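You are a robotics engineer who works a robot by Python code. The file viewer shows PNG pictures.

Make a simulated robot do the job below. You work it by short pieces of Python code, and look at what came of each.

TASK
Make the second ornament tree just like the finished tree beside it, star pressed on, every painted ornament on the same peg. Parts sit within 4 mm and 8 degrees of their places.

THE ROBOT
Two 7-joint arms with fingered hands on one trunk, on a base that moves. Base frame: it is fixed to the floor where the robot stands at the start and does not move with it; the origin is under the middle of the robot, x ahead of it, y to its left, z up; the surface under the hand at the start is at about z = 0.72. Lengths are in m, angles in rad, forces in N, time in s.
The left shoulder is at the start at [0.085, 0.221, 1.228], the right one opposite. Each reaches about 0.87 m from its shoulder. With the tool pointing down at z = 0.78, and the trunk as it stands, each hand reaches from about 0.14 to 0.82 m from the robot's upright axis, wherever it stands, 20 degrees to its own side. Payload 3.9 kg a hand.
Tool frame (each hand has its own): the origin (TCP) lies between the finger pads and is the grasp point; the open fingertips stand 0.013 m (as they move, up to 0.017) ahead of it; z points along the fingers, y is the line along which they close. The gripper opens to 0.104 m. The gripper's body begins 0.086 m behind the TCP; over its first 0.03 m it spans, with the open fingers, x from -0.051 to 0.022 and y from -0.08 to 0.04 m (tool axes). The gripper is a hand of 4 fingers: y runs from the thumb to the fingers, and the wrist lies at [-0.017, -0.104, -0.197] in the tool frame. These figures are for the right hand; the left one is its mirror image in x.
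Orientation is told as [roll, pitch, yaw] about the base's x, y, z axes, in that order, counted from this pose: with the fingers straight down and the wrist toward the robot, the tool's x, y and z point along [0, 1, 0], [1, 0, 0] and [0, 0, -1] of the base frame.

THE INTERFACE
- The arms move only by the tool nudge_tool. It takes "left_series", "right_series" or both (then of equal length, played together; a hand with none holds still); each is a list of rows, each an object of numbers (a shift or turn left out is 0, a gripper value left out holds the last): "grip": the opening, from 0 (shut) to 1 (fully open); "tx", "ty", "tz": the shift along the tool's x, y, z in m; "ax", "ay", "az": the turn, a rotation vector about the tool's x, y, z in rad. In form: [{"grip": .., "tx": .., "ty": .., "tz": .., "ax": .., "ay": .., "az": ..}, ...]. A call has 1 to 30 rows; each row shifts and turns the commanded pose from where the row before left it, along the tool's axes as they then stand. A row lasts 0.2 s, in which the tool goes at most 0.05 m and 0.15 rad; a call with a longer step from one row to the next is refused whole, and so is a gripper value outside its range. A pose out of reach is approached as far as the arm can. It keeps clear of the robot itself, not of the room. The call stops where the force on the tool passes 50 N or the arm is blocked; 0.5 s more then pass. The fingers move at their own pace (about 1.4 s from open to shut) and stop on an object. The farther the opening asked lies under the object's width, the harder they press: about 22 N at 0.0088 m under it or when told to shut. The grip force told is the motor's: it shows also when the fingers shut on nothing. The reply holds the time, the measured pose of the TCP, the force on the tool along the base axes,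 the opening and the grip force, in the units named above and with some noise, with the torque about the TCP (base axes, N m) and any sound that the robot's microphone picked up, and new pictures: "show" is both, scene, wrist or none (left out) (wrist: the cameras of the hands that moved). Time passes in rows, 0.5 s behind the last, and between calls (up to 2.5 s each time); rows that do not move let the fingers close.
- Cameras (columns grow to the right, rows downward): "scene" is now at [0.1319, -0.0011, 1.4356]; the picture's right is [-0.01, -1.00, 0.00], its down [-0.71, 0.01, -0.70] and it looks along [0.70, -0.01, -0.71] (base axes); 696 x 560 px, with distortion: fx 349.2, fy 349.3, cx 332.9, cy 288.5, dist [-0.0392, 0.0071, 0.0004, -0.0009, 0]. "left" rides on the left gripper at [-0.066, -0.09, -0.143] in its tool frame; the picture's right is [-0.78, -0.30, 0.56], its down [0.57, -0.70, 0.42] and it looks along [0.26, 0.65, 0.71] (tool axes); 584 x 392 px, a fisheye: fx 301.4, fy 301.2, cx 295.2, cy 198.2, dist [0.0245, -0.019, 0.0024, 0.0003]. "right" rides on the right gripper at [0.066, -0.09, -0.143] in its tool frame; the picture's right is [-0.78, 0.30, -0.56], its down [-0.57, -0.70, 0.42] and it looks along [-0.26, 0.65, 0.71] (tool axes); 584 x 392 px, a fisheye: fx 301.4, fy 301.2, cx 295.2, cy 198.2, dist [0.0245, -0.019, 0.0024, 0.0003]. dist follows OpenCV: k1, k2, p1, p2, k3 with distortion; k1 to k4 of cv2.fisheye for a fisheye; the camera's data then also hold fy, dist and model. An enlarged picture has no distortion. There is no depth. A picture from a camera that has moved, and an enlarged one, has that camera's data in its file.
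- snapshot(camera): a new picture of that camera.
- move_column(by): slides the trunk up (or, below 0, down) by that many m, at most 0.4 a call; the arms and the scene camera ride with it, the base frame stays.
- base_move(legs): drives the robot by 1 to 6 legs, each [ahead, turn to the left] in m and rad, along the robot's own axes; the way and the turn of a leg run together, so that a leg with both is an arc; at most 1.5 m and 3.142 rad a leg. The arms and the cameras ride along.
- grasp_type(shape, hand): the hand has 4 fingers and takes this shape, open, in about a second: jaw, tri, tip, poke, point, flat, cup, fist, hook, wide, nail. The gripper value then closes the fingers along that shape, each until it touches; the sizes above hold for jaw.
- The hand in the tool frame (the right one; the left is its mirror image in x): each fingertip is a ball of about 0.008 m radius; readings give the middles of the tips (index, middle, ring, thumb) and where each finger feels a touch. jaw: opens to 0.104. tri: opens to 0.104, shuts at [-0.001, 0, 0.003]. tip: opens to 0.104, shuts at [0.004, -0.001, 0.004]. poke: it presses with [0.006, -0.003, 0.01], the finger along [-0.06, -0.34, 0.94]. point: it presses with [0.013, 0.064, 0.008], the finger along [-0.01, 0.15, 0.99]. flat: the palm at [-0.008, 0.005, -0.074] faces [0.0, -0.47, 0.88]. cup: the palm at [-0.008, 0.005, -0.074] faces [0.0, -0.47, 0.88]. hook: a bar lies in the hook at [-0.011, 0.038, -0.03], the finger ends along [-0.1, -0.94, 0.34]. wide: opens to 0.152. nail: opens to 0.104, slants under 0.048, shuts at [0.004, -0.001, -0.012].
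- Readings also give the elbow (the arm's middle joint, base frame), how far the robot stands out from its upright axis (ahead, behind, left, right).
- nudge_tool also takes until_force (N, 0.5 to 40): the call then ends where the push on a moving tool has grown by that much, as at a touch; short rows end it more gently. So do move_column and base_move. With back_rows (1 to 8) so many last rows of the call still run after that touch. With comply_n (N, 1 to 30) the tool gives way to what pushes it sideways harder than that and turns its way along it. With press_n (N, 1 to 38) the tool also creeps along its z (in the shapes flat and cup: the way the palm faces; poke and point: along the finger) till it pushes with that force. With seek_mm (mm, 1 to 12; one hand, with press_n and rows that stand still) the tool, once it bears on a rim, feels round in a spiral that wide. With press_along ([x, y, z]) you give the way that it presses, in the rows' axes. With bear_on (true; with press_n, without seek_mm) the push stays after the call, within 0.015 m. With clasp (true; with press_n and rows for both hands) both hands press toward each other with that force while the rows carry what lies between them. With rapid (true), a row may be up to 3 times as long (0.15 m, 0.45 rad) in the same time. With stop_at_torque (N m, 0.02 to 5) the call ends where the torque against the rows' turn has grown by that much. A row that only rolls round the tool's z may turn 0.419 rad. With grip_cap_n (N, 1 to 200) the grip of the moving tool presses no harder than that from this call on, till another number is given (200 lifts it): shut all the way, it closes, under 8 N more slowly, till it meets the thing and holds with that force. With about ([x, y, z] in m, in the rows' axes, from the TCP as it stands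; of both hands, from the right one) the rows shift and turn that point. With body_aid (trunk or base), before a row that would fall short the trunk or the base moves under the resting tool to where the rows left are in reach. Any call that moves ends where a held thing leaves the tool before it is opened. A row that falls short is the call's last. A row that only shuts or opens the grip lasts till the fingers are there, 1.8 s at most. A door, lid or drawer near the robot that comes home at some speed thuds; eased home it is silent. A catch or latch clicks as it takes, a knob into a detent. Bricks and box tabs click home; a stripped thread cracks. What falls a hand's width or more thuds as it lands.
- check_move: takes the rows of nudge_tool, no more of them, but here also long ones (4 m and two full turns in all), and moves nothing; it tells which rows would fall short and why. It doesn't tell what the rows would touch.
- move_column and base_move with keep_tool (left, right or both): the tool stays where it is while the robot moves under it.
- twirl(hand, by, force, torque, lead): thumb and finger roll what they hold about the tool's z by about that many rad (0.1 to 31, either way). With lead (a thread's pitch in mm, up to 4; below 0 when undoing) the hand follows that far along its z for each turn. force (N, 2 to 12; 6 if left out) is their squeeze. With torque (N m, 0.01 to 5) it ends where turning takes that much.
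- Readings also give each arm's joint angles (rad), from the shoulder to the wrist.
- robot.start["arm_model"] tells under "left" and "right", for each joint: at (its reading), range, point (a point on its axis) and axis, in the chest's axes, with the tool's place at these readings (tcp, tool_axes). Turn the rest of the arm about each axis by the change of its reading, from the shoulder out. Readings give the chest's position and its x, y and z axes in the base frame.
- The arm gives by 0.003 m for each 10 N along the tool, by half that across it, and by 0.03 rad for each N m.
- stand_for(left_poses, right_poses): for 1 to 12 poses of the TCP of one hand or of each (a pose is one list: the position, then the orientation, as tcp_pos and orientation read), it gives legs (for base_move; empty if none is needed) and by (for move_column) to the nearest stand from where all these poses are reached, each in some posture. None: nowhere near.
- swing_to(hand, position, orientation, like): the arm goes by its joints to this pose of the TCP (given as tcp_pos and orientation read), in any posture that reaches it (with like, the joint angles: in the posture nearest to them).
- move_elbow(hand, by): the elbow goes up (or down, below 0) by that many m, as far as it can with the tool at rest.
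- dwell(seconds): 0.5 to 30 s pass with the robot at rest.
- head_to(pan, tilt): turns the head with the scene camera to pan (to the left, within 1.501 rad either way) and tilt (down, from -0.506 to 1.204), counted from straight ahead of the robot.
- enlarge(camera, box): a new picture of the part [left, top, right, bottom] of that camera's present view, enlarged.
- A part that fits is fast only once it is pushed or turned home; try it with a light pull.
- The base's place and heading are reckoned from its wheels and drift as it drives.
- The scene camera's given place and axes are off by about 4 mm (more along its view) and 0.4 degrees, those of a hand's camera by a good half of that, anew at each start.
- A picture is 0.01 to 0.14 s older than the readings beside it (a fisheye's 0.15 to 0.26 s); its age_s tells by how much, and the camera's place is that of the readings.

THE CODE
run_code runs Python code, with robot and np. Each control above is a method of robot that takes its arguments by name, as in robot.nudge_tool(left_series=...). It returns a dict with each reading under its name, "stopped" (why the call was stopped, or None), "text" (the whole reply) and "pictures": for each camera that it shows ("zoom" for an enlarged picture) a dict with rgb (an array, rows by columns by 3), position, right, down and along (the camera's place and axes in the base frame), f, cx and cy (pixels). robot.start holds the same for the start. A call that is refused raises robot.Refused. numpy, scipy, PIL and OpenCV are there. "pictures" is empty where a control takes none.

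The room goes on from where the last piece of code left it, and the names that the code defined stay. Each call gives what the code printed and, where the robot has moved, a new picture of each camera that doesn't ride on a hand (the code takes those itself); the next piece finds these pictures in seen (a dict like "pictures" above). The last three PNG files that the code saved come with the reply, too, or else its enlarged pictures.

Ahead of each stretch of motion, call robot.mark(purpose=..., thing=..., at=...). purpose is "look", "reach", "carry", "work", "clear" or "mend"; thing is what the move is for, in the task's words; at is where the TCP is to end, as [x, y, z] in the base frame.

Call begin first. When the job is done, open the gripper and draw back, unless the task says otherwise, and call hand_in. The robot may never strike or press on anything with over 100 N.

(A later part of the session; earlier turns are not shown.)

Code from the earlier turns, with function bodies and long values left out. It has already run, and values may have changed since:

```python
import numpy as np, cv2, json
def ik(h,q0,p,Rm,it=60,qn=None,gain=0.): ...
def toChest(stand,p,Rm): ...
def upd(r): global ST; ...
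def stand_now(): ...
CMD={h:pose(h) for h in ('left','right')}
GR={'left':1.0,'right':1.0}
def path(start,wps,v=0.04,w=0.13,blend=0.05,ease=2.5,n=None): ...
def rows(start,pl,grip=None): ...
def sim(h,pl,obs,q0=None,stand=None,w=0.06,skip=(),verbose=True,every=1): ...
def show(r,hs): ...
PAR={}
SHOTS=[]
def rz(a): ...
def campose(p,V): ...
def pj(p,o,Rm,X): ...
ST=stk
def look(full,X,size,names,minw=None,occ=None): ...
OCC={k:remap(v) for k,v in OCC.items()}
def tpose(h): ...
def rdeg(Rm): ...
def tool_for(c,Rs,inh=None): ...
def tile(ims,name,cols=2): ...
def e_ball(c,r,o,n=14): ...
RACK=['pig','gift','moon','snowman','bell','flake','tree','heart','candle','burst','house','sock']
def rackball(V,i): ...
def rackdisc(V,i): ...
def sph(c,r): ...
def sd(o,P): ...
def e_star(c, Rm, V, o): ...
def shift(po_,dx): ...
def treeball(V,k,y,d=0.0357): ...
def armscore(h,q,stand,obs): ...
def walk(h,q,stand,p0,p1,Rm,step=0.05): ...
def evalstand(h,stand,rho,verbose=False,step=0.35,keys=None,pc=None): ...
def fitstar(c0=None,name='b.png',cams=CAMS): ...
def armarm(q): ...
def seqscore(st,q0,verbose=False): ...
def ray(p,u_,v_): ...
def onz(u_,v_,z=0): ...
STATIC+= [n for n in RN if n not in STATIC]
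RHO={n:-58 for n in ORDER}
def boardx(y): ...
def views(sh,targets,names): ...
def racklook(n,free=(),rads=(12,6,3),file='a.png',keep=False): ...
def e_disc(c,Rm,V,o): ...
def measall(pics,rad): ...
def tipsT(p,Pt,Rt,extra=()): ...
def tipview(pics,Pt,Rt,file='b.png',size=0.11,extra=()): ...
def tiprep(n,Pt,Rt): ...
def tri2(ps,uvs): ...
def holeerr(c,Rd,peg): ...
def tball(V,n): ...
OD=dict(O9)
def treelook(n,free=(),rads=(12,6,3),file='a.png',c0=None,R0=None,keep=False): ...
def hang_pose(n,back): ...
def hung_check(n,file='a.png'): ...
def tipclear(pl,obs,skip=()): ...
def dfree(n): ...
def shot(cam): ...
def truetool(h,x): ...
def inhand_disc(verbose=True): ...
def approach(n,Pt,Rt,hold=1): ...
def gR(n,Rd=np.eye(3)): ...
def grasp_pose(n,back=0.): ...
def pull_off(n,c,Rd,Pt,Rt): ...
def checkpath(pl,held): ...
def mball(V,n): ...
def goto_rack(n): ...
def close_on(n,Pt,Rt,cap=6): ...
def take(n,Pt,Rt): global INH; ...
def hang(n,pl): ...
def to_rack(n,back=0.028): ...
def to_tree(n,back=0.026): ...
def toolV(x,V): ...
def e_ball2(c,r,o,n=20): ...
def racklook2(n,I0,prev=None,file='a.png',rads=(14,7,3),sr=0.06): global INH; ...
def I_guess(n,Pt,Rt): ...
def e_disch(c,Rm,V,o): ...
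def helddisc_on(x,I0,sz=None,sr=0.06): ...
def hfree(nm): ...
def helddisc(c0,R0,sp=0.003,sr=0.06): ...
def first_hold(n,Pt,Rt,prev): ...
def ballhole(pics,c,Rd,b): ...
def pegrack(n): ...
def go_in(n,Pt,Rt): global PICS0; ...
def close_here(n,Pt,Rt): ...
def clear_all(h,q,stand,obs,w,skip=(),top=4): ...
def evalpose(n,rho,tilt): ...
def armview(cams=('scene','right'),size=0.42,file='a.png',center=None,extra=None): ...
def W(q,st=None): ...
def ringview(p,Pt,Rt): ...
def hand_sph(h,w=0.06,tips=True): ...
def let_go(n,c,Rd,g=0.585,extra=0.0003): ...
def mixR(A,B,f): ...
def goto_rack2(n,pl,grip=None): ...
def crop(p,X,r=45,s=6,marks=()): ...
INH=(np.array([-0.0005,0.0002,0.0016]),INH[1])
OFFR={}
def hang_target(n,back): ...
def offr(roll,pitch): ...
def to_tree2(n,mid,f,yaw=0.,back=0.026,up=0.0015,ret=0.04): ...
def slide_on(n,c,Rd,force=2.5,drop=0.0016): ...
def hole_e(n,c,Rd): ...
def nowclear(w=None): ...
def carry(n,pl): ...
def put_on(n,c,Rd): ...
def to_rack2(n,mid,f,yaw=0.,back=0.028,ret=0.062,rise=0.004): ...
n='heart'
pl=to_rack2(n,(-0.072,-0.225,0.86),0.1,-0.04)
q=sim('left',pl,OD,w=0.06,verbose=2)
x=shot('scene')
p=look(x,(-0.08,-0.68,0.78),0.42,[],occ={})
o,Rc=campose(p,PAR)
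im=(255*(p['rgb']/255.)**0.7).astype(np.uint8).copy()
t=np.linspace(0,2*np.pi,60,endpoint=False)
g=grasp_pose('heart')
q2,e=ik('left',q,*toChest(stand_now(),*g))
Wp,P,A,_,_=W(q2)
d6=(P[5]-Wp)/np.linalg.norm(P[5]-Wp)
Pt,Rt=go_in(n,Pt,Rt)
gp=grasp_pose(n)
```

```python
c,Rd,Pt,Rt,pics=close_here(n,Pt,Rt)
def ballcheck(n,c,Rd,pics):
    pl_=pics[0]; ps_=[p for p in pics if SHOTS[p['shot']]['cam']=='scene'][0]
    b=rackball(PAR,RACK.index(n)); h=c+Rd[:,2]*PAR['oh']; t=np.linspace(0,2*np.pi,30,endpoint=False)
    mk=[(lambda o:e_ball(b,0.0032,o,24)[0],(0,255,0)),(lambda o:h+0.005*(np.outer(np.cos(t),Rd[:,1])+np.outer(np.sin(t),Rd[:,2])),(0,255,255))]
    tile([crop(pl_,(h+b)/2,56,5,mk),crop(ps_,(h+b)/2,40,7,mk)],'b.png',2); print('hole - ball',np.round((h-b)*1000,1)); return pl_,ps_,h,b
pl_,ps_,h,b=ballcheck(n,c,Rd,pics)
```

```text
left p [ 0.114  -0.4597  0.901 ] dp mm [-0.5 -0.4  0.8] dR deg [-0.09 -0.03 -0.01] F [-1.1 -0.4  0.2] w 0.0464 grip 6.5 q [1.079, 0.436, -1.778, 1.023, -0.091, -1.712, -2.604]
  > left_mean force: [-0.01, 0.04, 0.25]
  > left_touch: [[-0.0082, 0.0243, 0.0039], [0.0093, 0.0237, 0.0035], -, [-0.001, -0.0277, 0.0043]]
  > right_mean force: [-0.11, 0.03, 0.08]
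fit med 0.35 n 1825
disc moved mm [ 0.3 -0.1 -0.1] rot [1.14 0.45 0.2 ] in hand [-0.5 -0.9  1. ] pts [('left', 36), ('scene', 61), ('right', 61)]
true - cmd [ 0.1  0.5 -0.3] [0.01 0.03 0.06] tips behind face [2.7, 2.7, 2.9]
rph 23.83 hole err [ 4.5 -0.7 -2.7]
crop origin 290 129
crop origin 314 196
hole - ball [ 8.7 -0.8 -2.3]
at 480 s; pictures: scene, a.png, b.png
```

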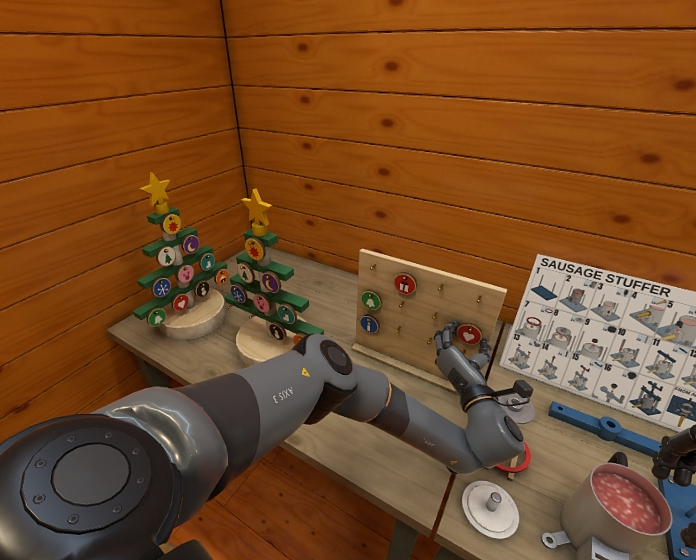

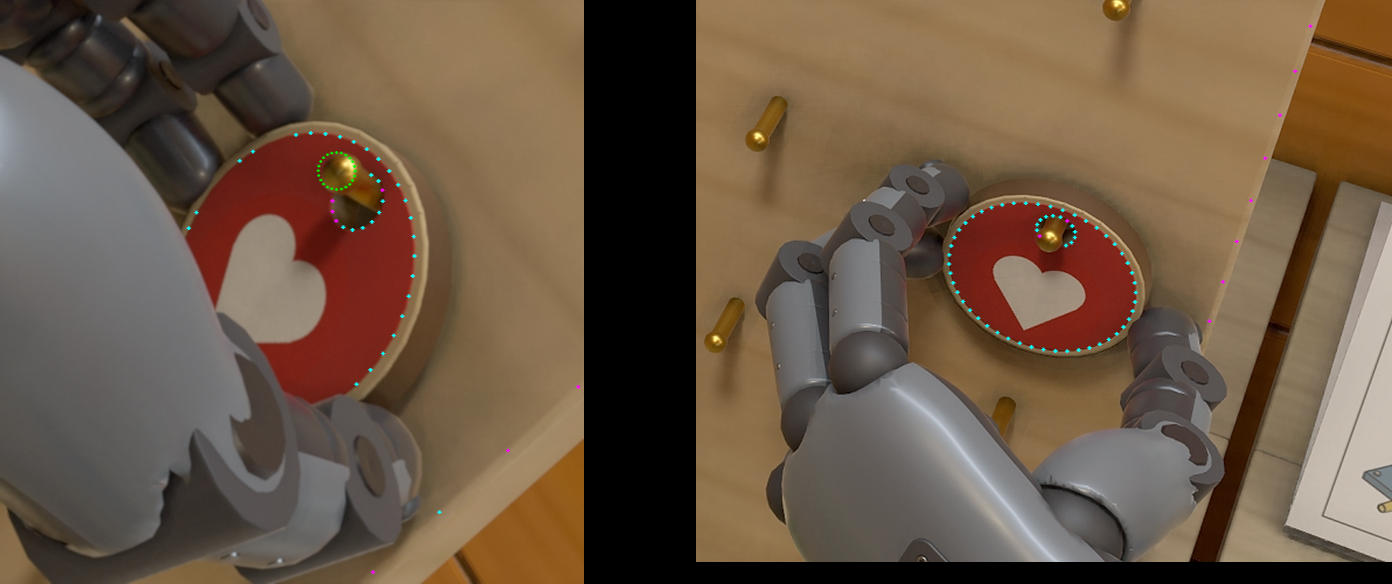

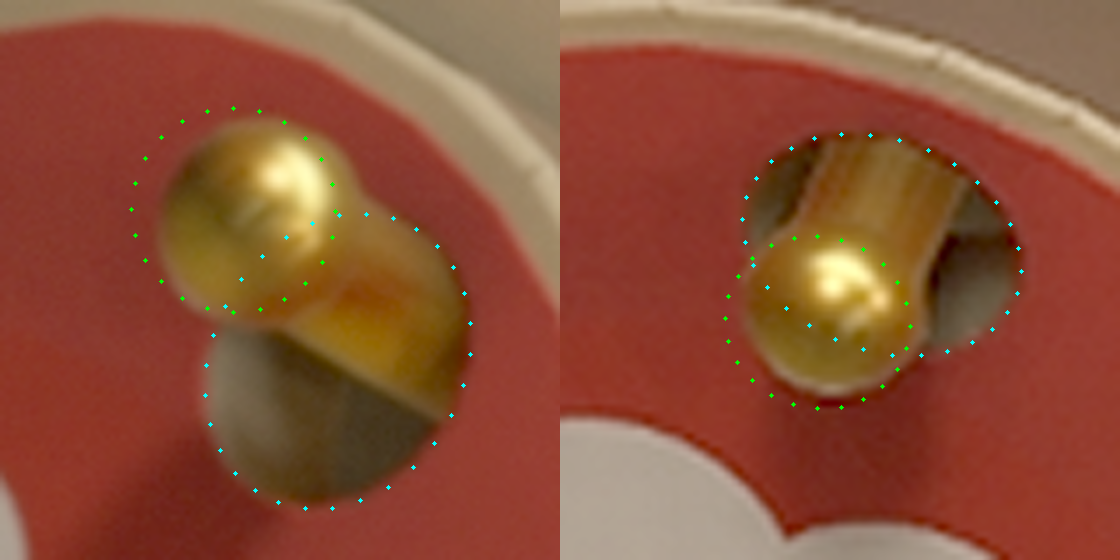

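```python
Xb,res=tri2([pl_,ps_],[(290+259/5-0.5,129+221/5-0.5),(314+(836-560)/7-0.5,196+312/7-0.5)]); print(res,'hole - ball',np.round((h-Xb)*1000,2))
e0=holeerr(c,Rd,pegrack(n)); e1=h-Xb
r=pull_off(n,c+[0,e1[1]-e0[1],e1[2]-e0[2]],Rd,Pt,Rt); print(r.get('stopped'))
if not r.get('stopped'):
    I,tb=inhand_disc(); print(np.round(INH[0]*1000,1), rdeg(I[1]@INH[1].T))
    INH=(INH[0]+[0,0.0005,0],INH[1]); OFFR[n]=offr(0,1)
    pl=to_tree2(n,(-0.082,-0.225,0.86),0.7,-0.04); print(checkpath(pl,True)); q=sim('left',pl,OD,w=0.046,verbose=2)
    tp=tool_for(*hang_target(n,0)); q2,e=ik('left',q,*toChest(stand_now(),tp[0]-[0,0,0.0023],tp[1])); print(clear_all('left',q2,stand_now(),OD,0.056,skip=('b0',)), 'rho',np.degrees(np.arctan2(-tp[1][1,1],-tp[1][2,1])))
```

```text
[np.float64(0.03), np.float64(0.03)] hole - ball [ 7.99 -0.28 -2.59]
left p [ 0.0917 -0.4592  0.9015] dp mm [-0.5 -0.6 -1.1] dR deg [-0.1  -0.06 -0.07] F [-0.1 -0.3 -0.4] w 0.0444 grip 6.4 q [1.068, 0.485, -1.768, 1.143, -0.113, -1.787, -2.611]
  > left_touch: [[-0.0079, 0.0256, 0.0039], [0.0091, 0.0236, 0.0035], -, [0.0004, -0.0258, 0.0034]]
None
  in hand mm [-0.8 -0.6 -0.1] tips behind face [4.4, 3.6, 3.5]
[-0.5 -0.9  1. ] [0.42 0.58 0.37]
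rows 20 worst (0.011, 'base', 36, 19) limit margin 0.07 err 0.0000 self 0.168 q [ 0.68  1.31 -2.05  1.15 -0.5  -1.31 -1.77]
  tips [0.0265, 0.0417, 0.0638, 0.0837, 0.1012, 0.1187, 0.133, 0.1079, 0.078, 0.0514, 0.0347, 0.0359, 0.037, 0.0373, 0.0376, 0.037, 0.0332, 0.0182, 0.0052, 0.0008]
  disc [0.0308, 0.046, 0.0682, 0.0882, 0.1058, 0.1234, 0.1344, 0.1235, 0.0926, 0.0638, 0.0421, 0.0397, 0.0409, 0.0409, 0.0411, 0.0397, 0.0347, 0.0227, 0.0098, 0.0054]
   every row is in reach
True
0 [ 0.0871 -0.4582  0.9027] [ 1.06  0.49 -1.77  1.16 -0.12 -1.8  -2.61] (0.036, 'pot', 22) 0.0
1 [ 0.0719 -0.457   0.9031] [ 1.05  0.52 -1.77  1.23 -0.13 -1.84 -2.61] (0.041, 'pot', 22) 0.0
2 [ 0.0497 -0.4456  0.9016] [ 1.03  0.58 -1.77  1.35 -0.16 -1.9  -2.6 ] (0.056, 'plate', 20) 0.0
3 [ 0.0296 -0.4168  0.8962] [ 1.    0.68 -1.79  1.46 -0.2  -1.93 -2.57] (0.065, 'table', 20) 0.0
4 [ 0.0119 -0.3864  0.8905] [ 0.97  0.78 -1.81  1.56 -0.24 -1.94 -2.53] (0.062, 'table', 20) 0.0
5 [-0.0058 -0.356   0.8847] [ 0.94  0.87 -1.83  1.64 -0.27 -1.94 -2.49] (0.061, 'table', 20) 0.0
6 [-0.0235 -0.3256  0.879 ] [ 0.9   0.95 -1.86  1.7  -0.32 -1.93 -2.45] (0.065, 'table', 20) 0.0
7 [-0.0411 -0.2951  0.8733] [ 0.87  1.04 -1.89  1.75 -0.36 -1.92 -2.4 ] (0.072, 'table', 20) 0.0
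8 [-0.0565 -0.2635  0.8676] [ 0.84  1.12 -1.92  1.78 -0.4  -1.9  -2.34] (0.072, 'b0', 33) 0.0
9 [-0.0685 -0.2304  0.8622] [ 0.82  1.19 -1.94  1.79 -0.43 -1.86 -2.28] (0.053, 'b0', 33) 0.0
10 [-0.0768 -0.1961  0.857 ] [ 0.79  1.25 -1.97  1.78 -0.46 -1.82 -2.22] (0.048, 'b0', 33) 0.0
11 [-0.0813 -0.1611  0.8522] [ 0.77  1.31 -1.99  1.75 -0.48 -1.76 -2.16] (0.052, 'b0', 33) 0.0
12 [-0.0823 -0.1257  0.8477] [ 0.76  1.35 -2.    1.7  -0.5  -1.7  -2.1 ] (0.053, 'b0', 33) 0.0
13 [-0.0825 -0.0903  0.8434] [ 0.74  1.38 -2.01  1.64 -0.51 -1.64 -2.03] (0.051, 'base', 35) 0.0
14 [-0.0826 -0.0549  0.839 ] [ 0.73  1.4  -2.03  1.56 -0.52 -1.57 -1.97] (0.04, 'base', 35) 0.0
15 [-0.0827 -0.0196  0.8346] [ 0.71  1.41 -2.04  1.48 -0.52 -1.51 -1.9 ] (0.036, 'base', 35) 0.0
16 [-0.0792  0.0154  0.8295] [ 0.69  1.4  -2.05  1.36 -0.52 -1.44 -1.82] (0.03, 'base', 36) 0.0
17 [-0.0642  0.0344  0.824 ] [ 0.68  1.36 -2.05  1.25 -0.51 -1.37 -1.79] (0.019, 'base', 36) 0.0
18 [-0.0512  0.0416  0.8204] [ 0.68  1.32 -2.05  1.17 -0.5  -1.33 -1.77] (0.013, 'base', 36) 0.0
19 [-0.0469  0.044   0.8192] [ 0.68  1.31 -2.05  1.15 -0.5  -1.31 -1.77] (0.011, 'base', 36) 0.0
rows 20 worst (0.011, 'base', 36, 19) limit margin 0.07 err 0.0000 self 0.168 q [ 0.68  1.31 -2.05  1.15 -0.5  -1.31 -1.77]
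[(7, 'base', 36), (12, 'o_snowman', 39), (21, 's0', 39), (23, 'o_flake', 30)] rho -99.84572890244469
at 482 s; pictures: scene, 2288_zoom.png
```

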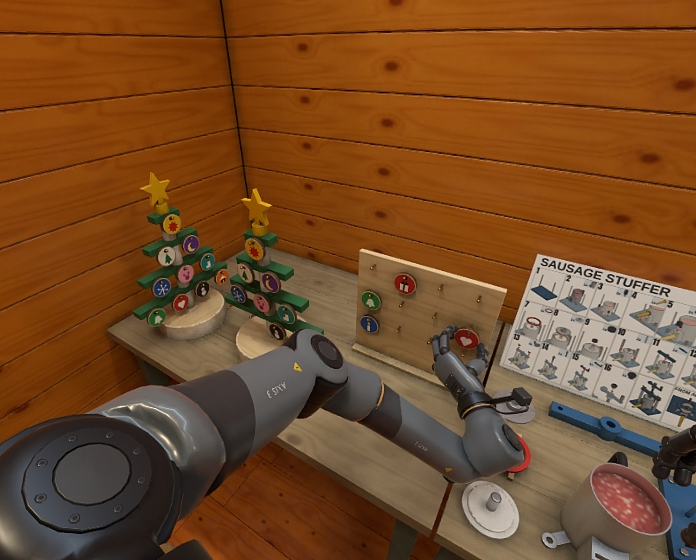

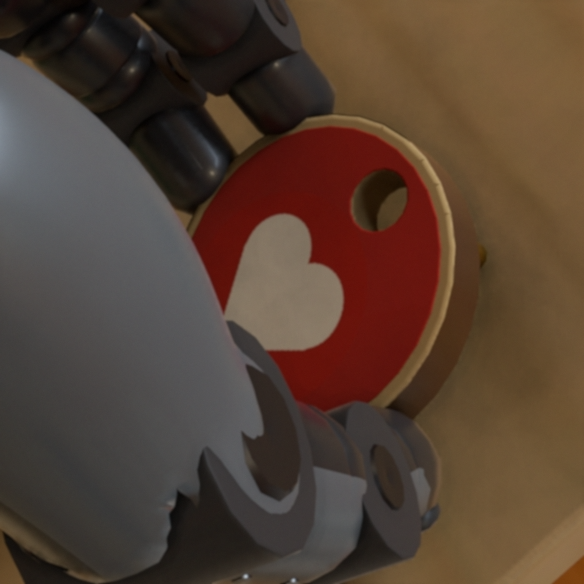

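```python
c,Rd=carry(n,pl)
```

```text
left p [-0.0469  0.0456  0.8178] dp mm [-0.1  1.6 -1.4] dR deg [-0.17 -0.61 -0.2 ] F [ 0.5 -0.8  0.3] w 0.0444 grip 5.8 q [0.691, 1.304, -2.066, 1.145, -0.49, -1.321, -1.747]
  > left_touch: [[-0.0078, 0.025, 0.0038], [0.0099, 0.0239, 0.0041], -, [-0.0003, -0.0258, 0.003]]
fit med 0.38 n 3005
hole - ball mm [-15.2   1.3   0.6] depth to go 26.1 rot [-0.19  1.75 -0.97] sig [0.1, 0.1, 0.1, 7.8, 4.3, 4.2]
  nudges [[0.3, 0.5, -0.5, -1.9, -0.1, 1.8], [0.0, -0.1, -0.9, -0.9, 0.3, 0.6]] tips behind face [3.7, 3.0, 3.2]
  clear [(11, 'base', 36), (38, 'o_flake', 30), (39, 'o_snowman', 39), (41, 'table', 23)]
at 486 s; pictures: scene, b.png
```

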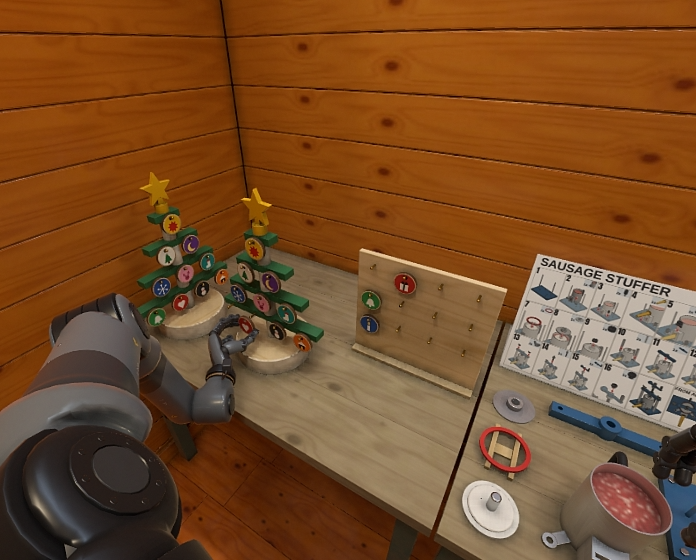

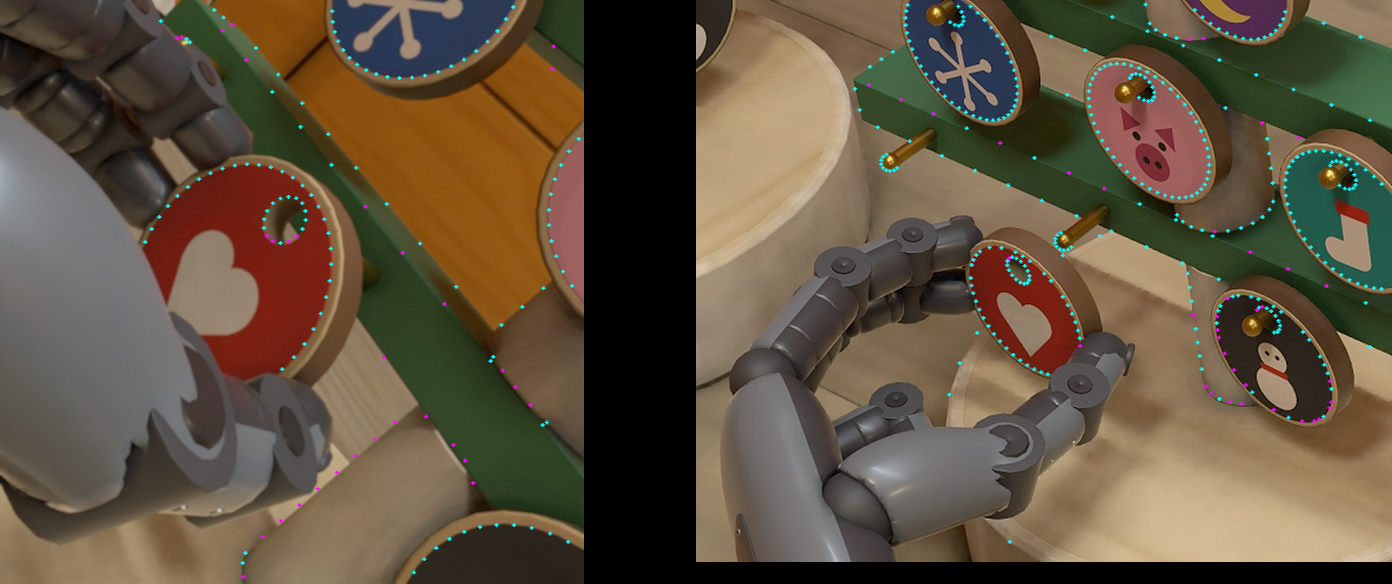

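```python
r,c,Rd=put_on(n,c-[0,0.0007,0],Rd); print(r.get('stopped'))
```

```text
left p [-0.0211  0.0436  0.8153] dp mm [-0.   0.6 -1.7] dR deg [-0.08 -0.26 -0.15] F [-0.3  0.3 -0.2] w 0.0444 grip 5.6 q [0.698, 1.237, -2.042, 1.049, -0.449, -1.276, -1.775]
  > left_touch: [[-0.0086, 0.0254, 0.0039], [0.0091, 0.0241, 0.0039], -, [-0.0003, -0.0262, 0.0027]]
fit med 0.38 n 3047
hole - ball mm [12.   0.9 -1.6] depth to go -1.2 rot [-0.01  1.42  0.38] sig [0.1, 0.1, 0.1, 8.4, 4.2, 4.1]
  nudges [[0.5, -0.9, 1.2, -0.2, -1.7, 0.3], [-0.1, -0.2, -0.7, -1.0, 0.3, 0.6]] tips behind face [4.1, 3.5, 3.5]
  clear [(8, 'base', 36), (14, 'o_snowman', 39), (20, 's0', 39), (23, 'o_flake', 30)]
None
at 488 s; pictures: scene, a.png
```

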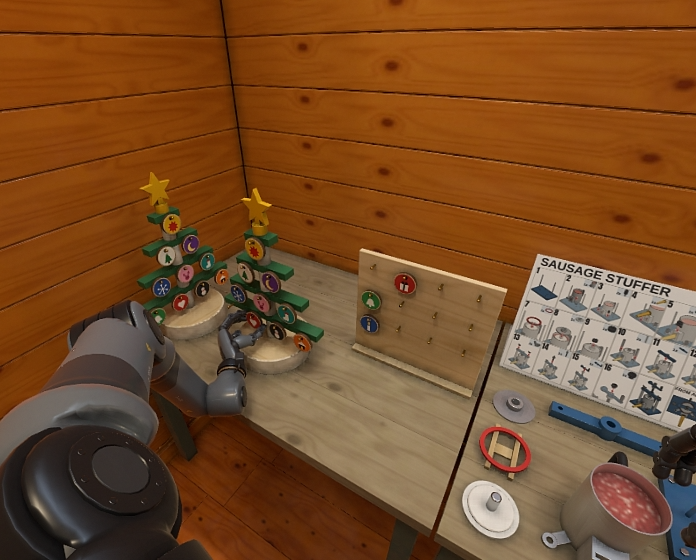

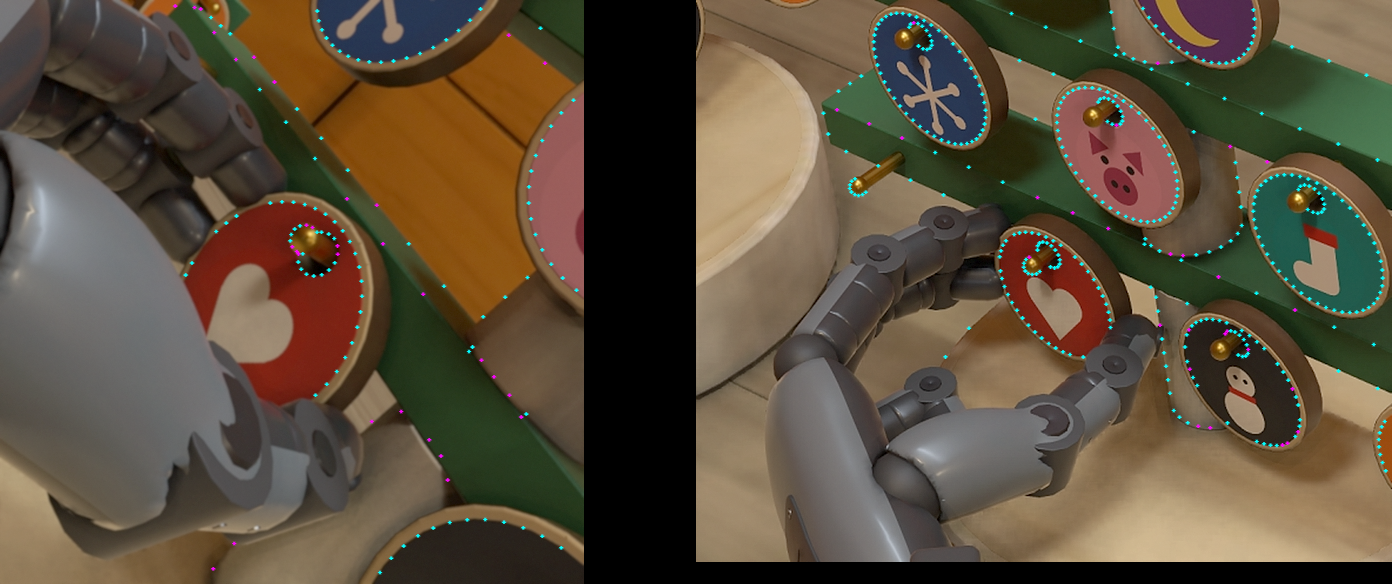

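```python
let_go(n,c-[0,0.0004,0],Rd,g=0.555,extra=0.0); P_,R_=tpose('left')
print([[round(float(sd(OD[k],(P_+R_@np.array(ft))[None])[0]-0.008)*1000,1) for ft in ST['left_fingertips']] for k in ('o_snowman','o_heart','s0')])
```

```text
left p [-0.0204  0.0429  0.8152] dp mm [ 1.9  0.3 -1.1] dR deg [-0.08 -0.26 -0.15] F [-0.6 -0.8 -0.8] w 0.0578 grip 0.2 q [0.696, 1.239, -2.042, 1.052, -0.449, -1.279, -1.773]
  > left_mean force: [0.09, -0.05, -0.01]
  > right_mean force: [0.05, -0.09, -0.19]
fit med 0.37 n 3064
hole - ball mm [10.5  0.3 -2.3] depth to go 0.0 rot [-4.49  0.56 -1.05] sig [0.1, 0.1, 0.1, 8.4, 4.1, 3.6]
  nudges [[1.0, -0.6, 0.6, -0.4, -1.4, 0.0], [0.6, -0.1, -0.7, -0.9, -0.4, 0.3]] tips behind face [2.6, 2.0, 4.2]
  HUNG heart gap to branch 4.6  side -1.0  below peg 18.8 rot [-4.49  0.55 -1.12]
[[81.4, 83.7, 71.2, 8.5], [6.4, 6.8, 48.5, 1.9], [56.1, 59.2, 68.0, 0.4]]
at 490 s; pictures: scene, c.png
```

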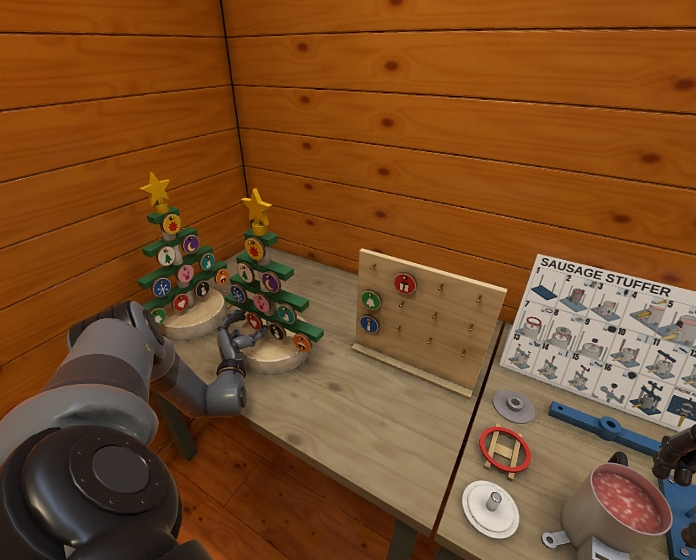

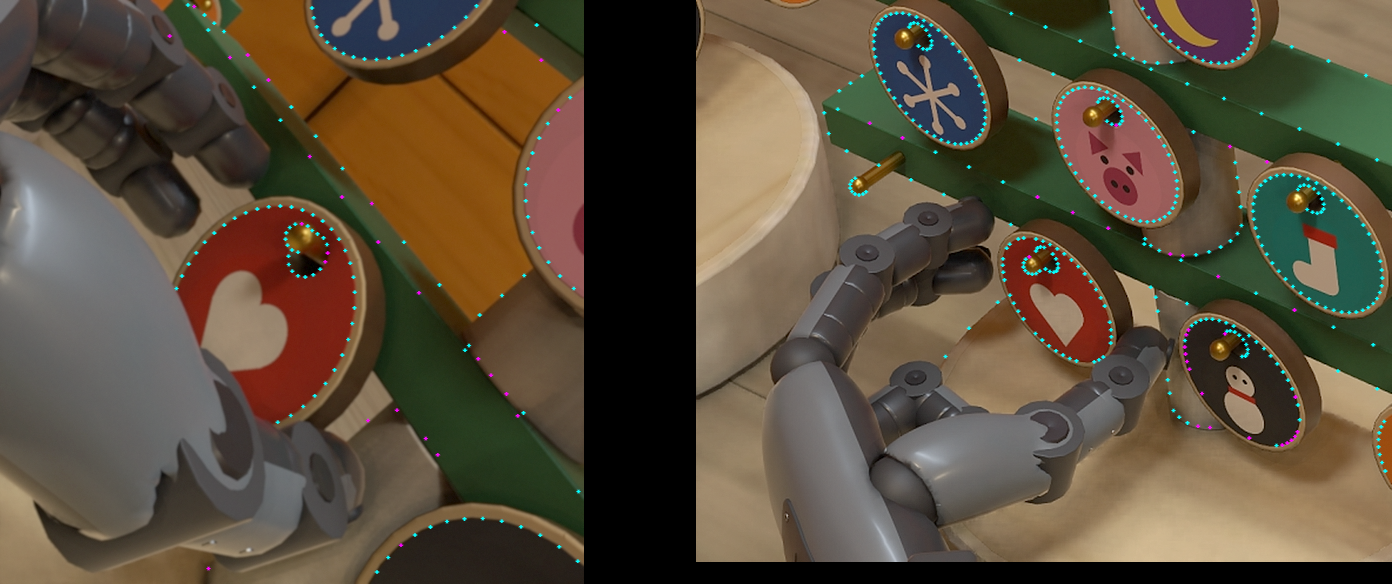

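```python
STATIC.remove('o_heart'); OCC.pop('o_heart'); hung_check('heart',file='c.png')
```

```text
fit med 0.35 n 3013
hole - ball mm [10.5  0.2 -2.4] depth to go 0.0 rot [-4.48  0.58 -1.02] sig [0.1, 0.1, 0.1, 8.4, 4.1, 3.7]
  nudges [[0.9, -0.6, 0.6, -0.3, -1.2, -0.2], [0.6, -0.0, -0.7, -0.8, -0.5, 0.3]] tips behind face [2.6, 2.0, 4.2]
  HUNG heart gap to branch 4.6  side -1.0  below peg 18.9 rot [-4.48  0.58 -1.05]
at 490 s; pictures: c.png
```

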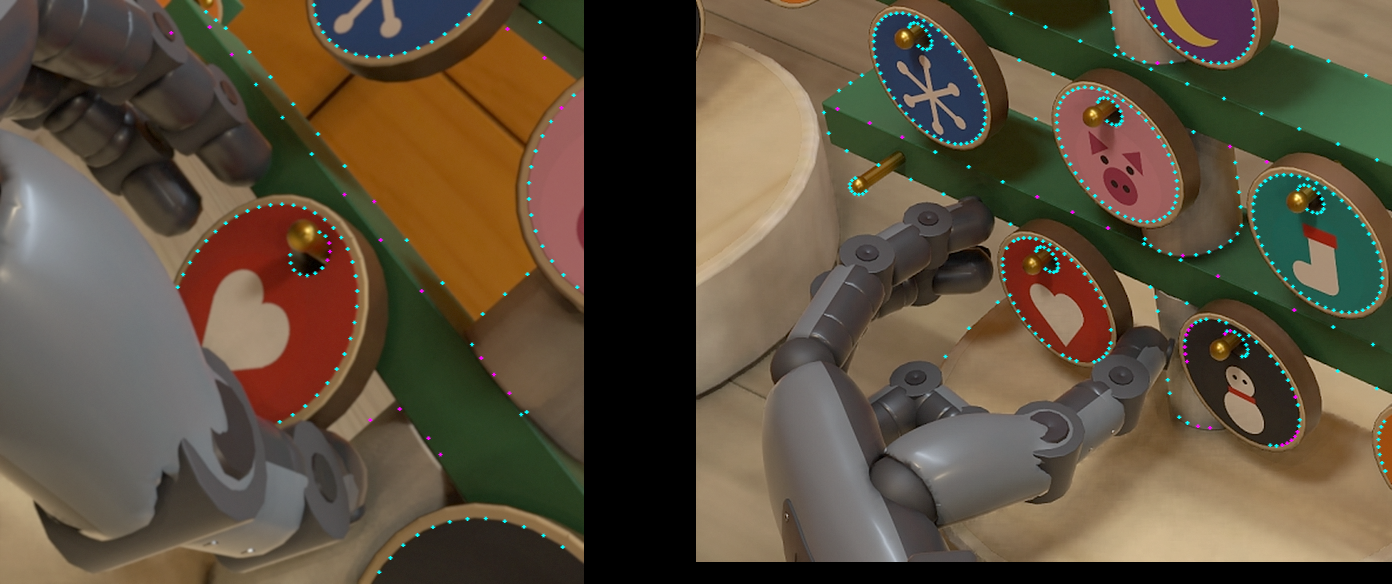

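```python
n='bell'
for rho in (-66,-72,-78): evalpose(n,rho,0.6)
def to_rack2(n,mid,f,yaw=0.,back=0.028,ret=0.062,rise=0.004,side=-0.001):
    S0=CMD['left']; pre=grasp_pose(n,back)
    wps=[(S0[0]+[-ret,side,rise],S0[1],0.038),(np.array(mid),rz(yaw)@mixR(S0[1],pre[1],f),0.07),(pre[0]+[-0.04,0.002,0],pre[1],0.03),pre]
    return path(S0,wps,v=0.036,ease=3.5)
RHO['bell']=-72
pl=to_rack2(n,(-0.085,-0.215,0.885),0.9,0,side=-0.007); print([tipclear([x],OD)[:2] for x in pl])
q=sim('left',pl,OD,w=0.06,verbose=2)
g=grasp_pose(n); q2,e=ik('left',q,*toChest(stand_now(),*g)); print(clear_all('left',q2,stand_now(),OD,0.062,skip=('rack','d4','k4'),top=6))
c_,R_=rackdisc(PAR,4); I=(g[1].T@(np.array([boardx(c_[1])-0.0116,c_[1],c_[2]])-g[0]),g[1].T@rz(PAR['ka'])); t=tool_for(*hang_pose(n,0),inh=I)
print(tipclear([t],OD,skip=('b0',)))
```

```text
bell -66 0.6 rack [(20, 'k8', 35), (28, 'd8', 33), (35, 'd1', 39)] m0.74 e0.000 | tree [(15, 'o_heart', 39), (21, 'base', 36), (22, 'o_flake', 39)] m0.64 e0.000 [ 0.66  1.39 -1.93  0.96 -0.7  -0.74 -1.13]
bell -72 0.6 rack [(21, 'k8', 35), (29, 'd8', 35), (38, 'd1', 39)] m0.69 e0.000 | tree [(13, 'o_heart', 39), (22, 'base', 36), (26, 'o_flake', 39)] m0.60 e0.000 [ 0.66  1.36 -1.96  0.93 -0.65 -0.81 -1.22]
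bell -78 0.6 rack [(24, 'k8', 35), (30, 'd8', 35), (41, 'd1', 39)] m0.64 e0.000 | tree [(12, 'o_heart', 39), (24, 'base', 36), (30, 'mbase', 32)] m0.57 e0.000 [ 0.66  1.32 -1.99  0.89 -0.6  -0.88 -1.3 ]
[(-0.0157, 'b0'), (-0.0037, 'b0'), (0.0199, 'b0'), (0.0383, 'b0'), (0.0395, 'b0'), (0.04, 'b0'), (0.0401, 'b0'), (0.0402, 'b0'), (0.0409, 'b0'), (0.036, 'b0'), (0.0307, 'b0'), (0.0358, 'b0'), (0.0398, 'b0'), (0.0488, 'b0'), (0.0377, 'd4'), (0.0239, 'd4'), (0.0195, 'd4')]
0 [-0.0271  0.042   0.8167] [ 0.7   1.25 -2.04  1.08 -0.45 -1.29 -1.78] (-0.002, 'b0', 30) 0.0
1 [-0.0415  0.0404  0.8176] [ 0.69  1.28 -2.05  1.13 -0.46 -1.33 -1.78] (0.009, 'base', 36) 0.0
2 [-0.0651  0.036   0.8195] [ 0.68  1.33 -2.05  1.23 -0.48 -1.39 -1.78] (0.016, 'base', 36) 0.0
3 [-0.0834  0.0104  0.8268] [ 0.69  1.4  -2.05  1.4  -0.5  -1.45 -1.8 ] (0.029, 'base', 36) 0.0
4 [-0.0844 -0.0223  0.8353] [ 0.72  1.43 -2.03  1.53 -0.49 -1.49 -1.84] (0.034, 'base', 35) 0.0
5 [-0.0845 -0.0551  0.8437] [ 0.74  1.45 -2.01  1.65 -0.48 -1.52 -1.88] (0.042, 'base', 35) 0.0
6 [-0.0846 -0.0879  0.8522] [ 0.76  1.46 -1.99  1.75 -0.46 -1.55 -1.91] (0.056, 'base', 35) 0.0
7 [-0.0847 -0.1206  0.8607] [ 0.78  1.45 -1.96  1.84 -0.43 -1.59 -1.93] (0.057, 'b0', 33) 0.0
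8 [-0.0847 -0.1534  0.8691] [ 0.8   1.44 -1.94  1.93 -0.4  -1.63 -1.96] (0.057, 'b0', 33) 0.0
9 [-0.0777 -0.1851  0.878 ] [ 0.82  1.41 -1.9   1.98 -0.35 -1.66 -1.98] (0.051, 'b0', 33) 0.0
10 [-0.0561 -0.209   0.8864] [ 0.86  1.36 -1.86  1.98 -0.29 -1.65 -2.  ] (0.036, 'b0', 33) 0.0
11 [-0.0243 -0.2184  0.892 ] [ 0.9   1.32 -1.83  1.92 -0.23 -1.6  -2.03] (0.027, 'b0', 33) 0.0
12 [ 0.0092 -0.2205  0.8959] [ 0.93  1.28 -1.8   1.84 -0.19 -1.53 -2.05] (0.023, 'b0', 32) 0.0
13 [ 0.0429 -0.2224  0.8993] [ 0.96  1.23 -1.78  1.74 -0.14 -1.47 -2.07] (0.027, 'b0', 32) 0.0
14 [ 0.067  -0.2237  0.9002] [ 0.99  1.19 -1.77  1.66 -0.12 -1.42 -2.09] (0.029, 'b0', 32) 0.0
15 [ 0.0815 -0.2244  0.9002] [ 1.    1.16 -1.76  1.6  -0.1  -1.39 -2.1 ] (0.035, 'b0', 32) 0.0
16 [ 0.0863 -0.2246  0.9002] [ 1.    1.15 -1.76  1.58 -0.1  -1.38 -2.1 ] (0.037, 'd4', 30) 0.0
rows 17 worst (-0.002, 'b0', 30, 0) limit margin 0.35 err 0.0000 self 0.215 q [ 1.    1.15 -1.76  1.58 -0.1  -1.38 -2.1 ]
[(21, 'k8', 35), (29, 'd8', 35), (38, 'd1', 39), (45, 'b0', 34), (68, 'b1', 28), (73, 'k1', 39)]
(0.011, 'o_heart', 0)
at 490 s; pictures: none, as the robot has not moved
```

```python
pl=to_rack2(n,(-0.085,-0.232,0.902),0.9,0,side=-0.007)
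Pt,Rt=goto_rack2(n,pl,grip=lambda i,N,x:(None if i<4 else 0.595))
```

```text
rows 14 worst (0.028, 'b0', 32, 10) limit margin 0.32 err 0.0000 self 0.207 q [ 1.    1.15 -1.76  1.58 -0.1  -1.38 -2.1 ]
  tips [-0.0157, -0.003, 0.0212, 0.0387, 0.04, 0.04, 0.0402, 0.0416, 0.0433, 0.0453, 0.0472, 0.0487, 0.0467, 0.0496, 0.0381, 0.0241, 0.0195]
left p [ 0.0867 -0.2251  0.9007] dp mm [ 0.4 -0.5  0.5] dR deg [ 0.01 -0.38  0.17] F [-0.1  0.1  0.4] w 0.0613 grip 0.0 q [1.011, 1.154, -1.772, 1.59, -0.094, -1.389, -2.094]
fit med 0.32 n 1523
   [('left', [0.4, 0.5, 0.6, 0.2, -0.1, 0.5]), ('scene', [0.5, -0.4, -0.6, -1.2, -0.3, -0.1]), ('right', [1.1, 0.0, -0.2, 0.3, 0.9, 1.1])]
true - cmd [0.8 0.  0.3] [ 0.03 -0.39  0.07] true - read [ 0.4  0.5 -0.1]
   index behind face -24.9  radial gap 7.4  to board 36.3
   middle behind face -25.3  radial gap 6.2  to board 36.7
   thumb behind face -26.7  radial gap 5.4  to board 38.3
at 494 s; pictures: scene, a.png
```

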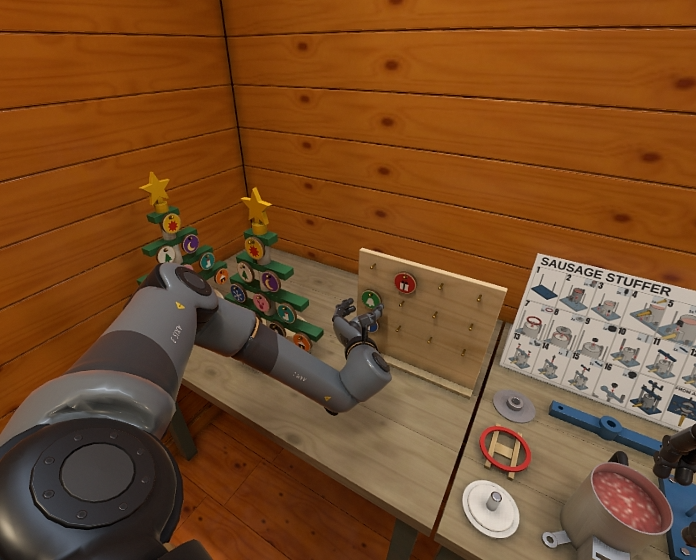

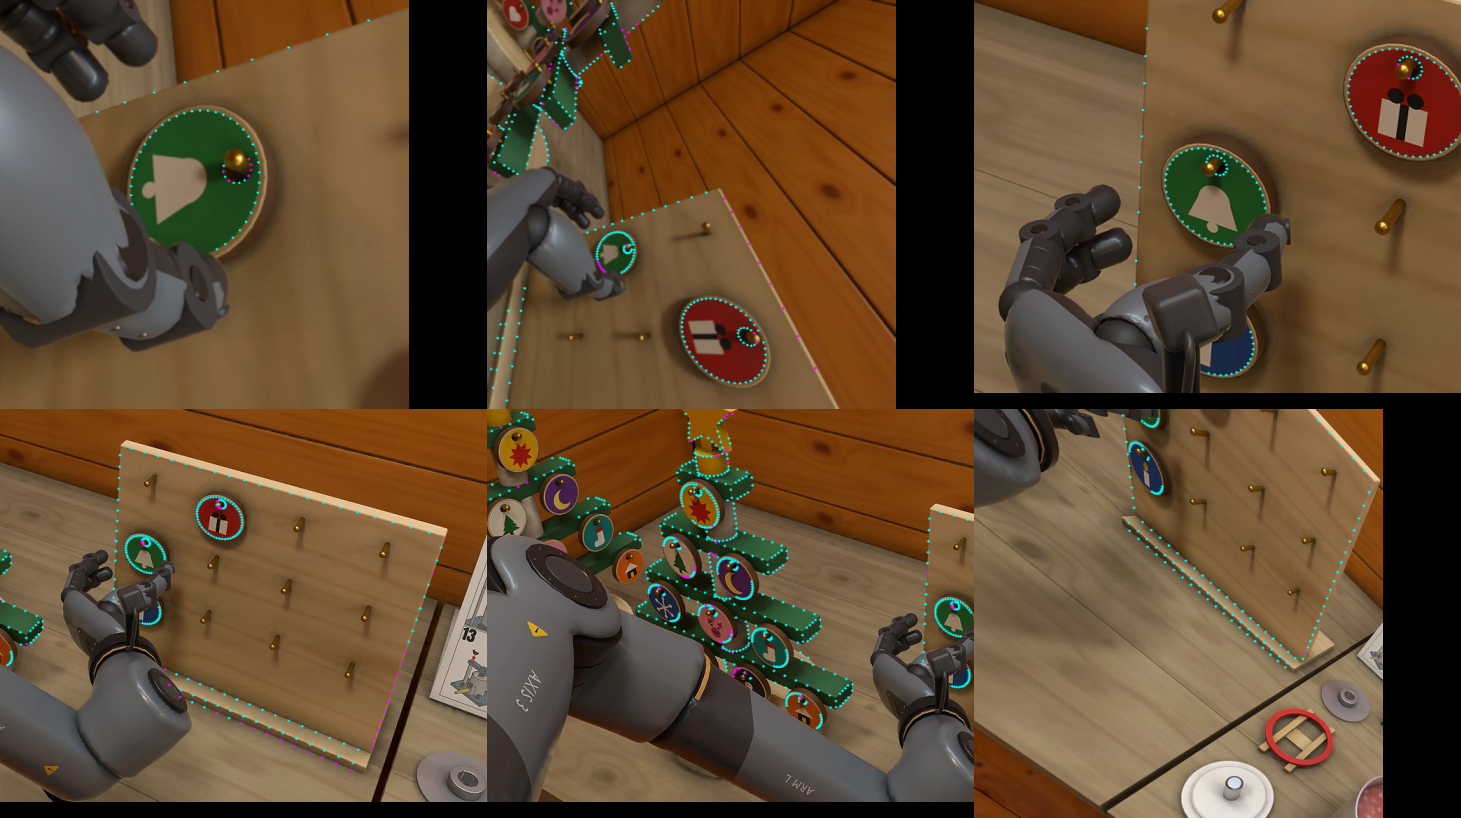

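```python
Pt,Rt=go_in(n,Pt,Rt); gp=grasp_pose(n); print('grasp - true',np.round((gp[0]-Pt)*1000,1), rdeg(gp[1]@Rt.T))
```

```text
left p [ 0.113  -0.2247  0.9003] dp mm [-1.3 -0.2  0.1] dR deg [-0.22  0.11 -0.39] F [0.3 0.5 0.1] w 0.0613 grip 0.0 q [1.028, 1.108, -1.761, 1.487, -0.07, -1.316, -2.115]
fit med 0.35 n 1460
   [('left', [0.5, -0.3, 1.7, 1.1, 1.1, -0.3]), ('scene', [0.5, -0.3, -0.6, -1.1, -0.4, -0.2]), ('right', [1.2, 0.0, -0.2, 0.3, 0.9, 1.2])]
true - cmd [-0.5  1.1  0.1] [-0.2   0.08 -0.38] true - read [0.8 1.3 0. ]
   index behind face 2.1  radial gap 8.7  to board 9.3
   middle behind face 1.6  radial gap 7.4  to board 9.9
   thumb behind face -0.1  radial gap 4.1  to board 11.8
  disc [8.3, 0.1, -18.7] [-0.0, -0.1, 0.1]
grasp - true [ 0.5 -1.2 -0.1] [ 0.2  -0.08  0.38]
at 496 s; pictures: scene, b.png
```

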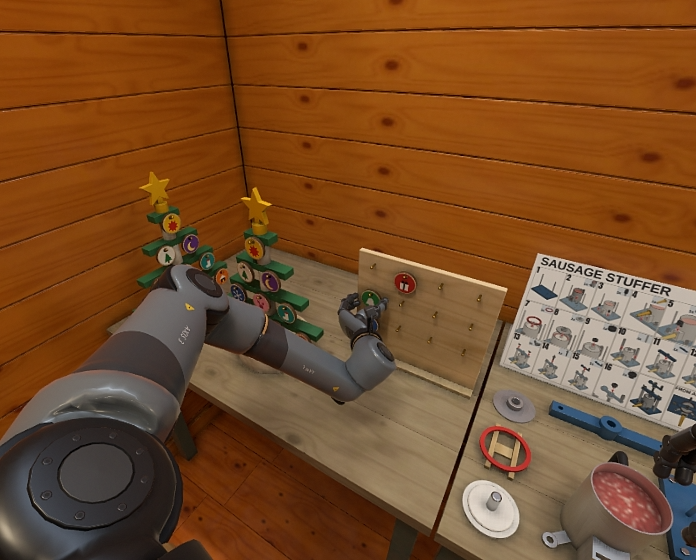

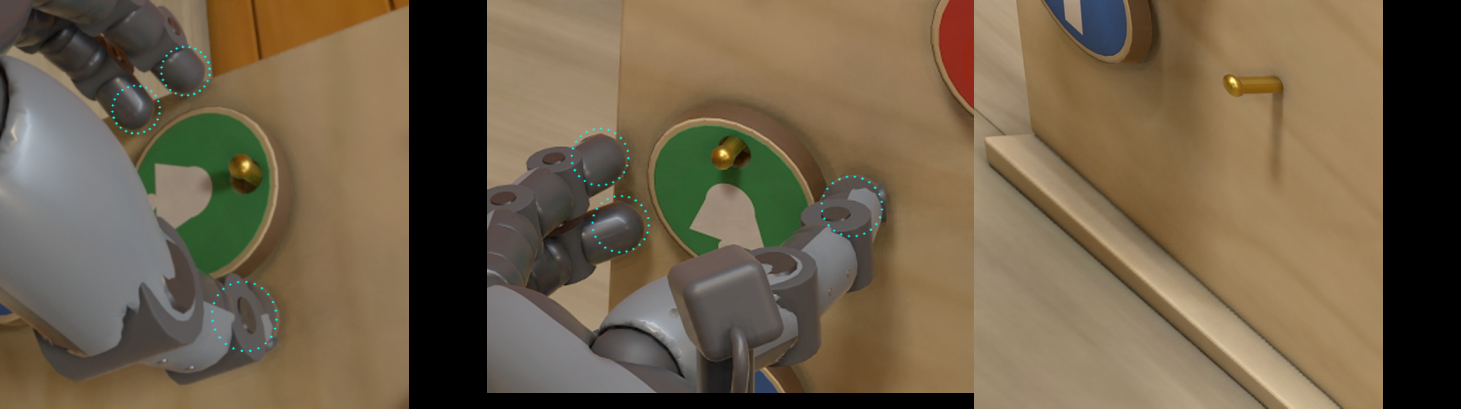

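```python
CMD['left']=(Pt,Rt); tg=(Pt+[0.0009,-0.0015,0.0],rz(np.radians(0.3))@Rt,1)
r=upd(robot.nudge_tool(left_series=rows(CMD['left'],[tg])+[{'tx':0.},{'grip':0.0}],grip_cap_n=6)); GR['left']=0.; CMD['left']=tg[:2]; show(r,['left'])
if ST['left_finger_force']<3: show(upd(robot.dwell(seconds=0.5)),['left'])
i=RACK.index(n); STATIC.remove(f'd{i}'); OD.pop(f'd{i}')
c,Rd,Pt,Rt,pics=first_hold(n,tg[0],tg[1],PICS0)
pl_,ps_,h,b=ballcheck(n,c,Rd,pics)
```

```text
left p [ 0.1134 -0.2263  0.9001] dp mm [-1.3 -1.4 -0.2] dR deg [-0.14  0.04  0.26] F [ 0.2 -0.3  0.6] w 0.0456 grip 5.7 q [1.028, 1.098, -1.759, 1.48, -0.059, -1.325, -2.121]
  > left_mean force: [0.16, 0.16, -0.12]
  > left_touch: [[-0.008, 0.0247, 0.0036], [0.0092, 0.0243, 0.0041], -, [0.0005, -0.0246, 0.003]]
  > right_mean force: [-0.21, -0.02, -0.02]
fit med 0.39 n 1378
disc moved mm [ 0.1  1.4 -0.1] rot [ 3.62 -1.21  1.48] in hand [-0.7  0.9  0.8] pts [('left', 34), ('scene', 44)]
true - cmd [ 0.6 -0.  -0.3] [ 0.   -0.05  0.21] tips behind face [3.2, 3.2, 2.4]
rph 23.72 hole err [ 3.8  0.5 -2.6]
crop origin 304 172
crop origin 299 199
hole - ball [ 8.   0.4 -2.2]
at 498 s; pictures: scene, a.png, b.png
```

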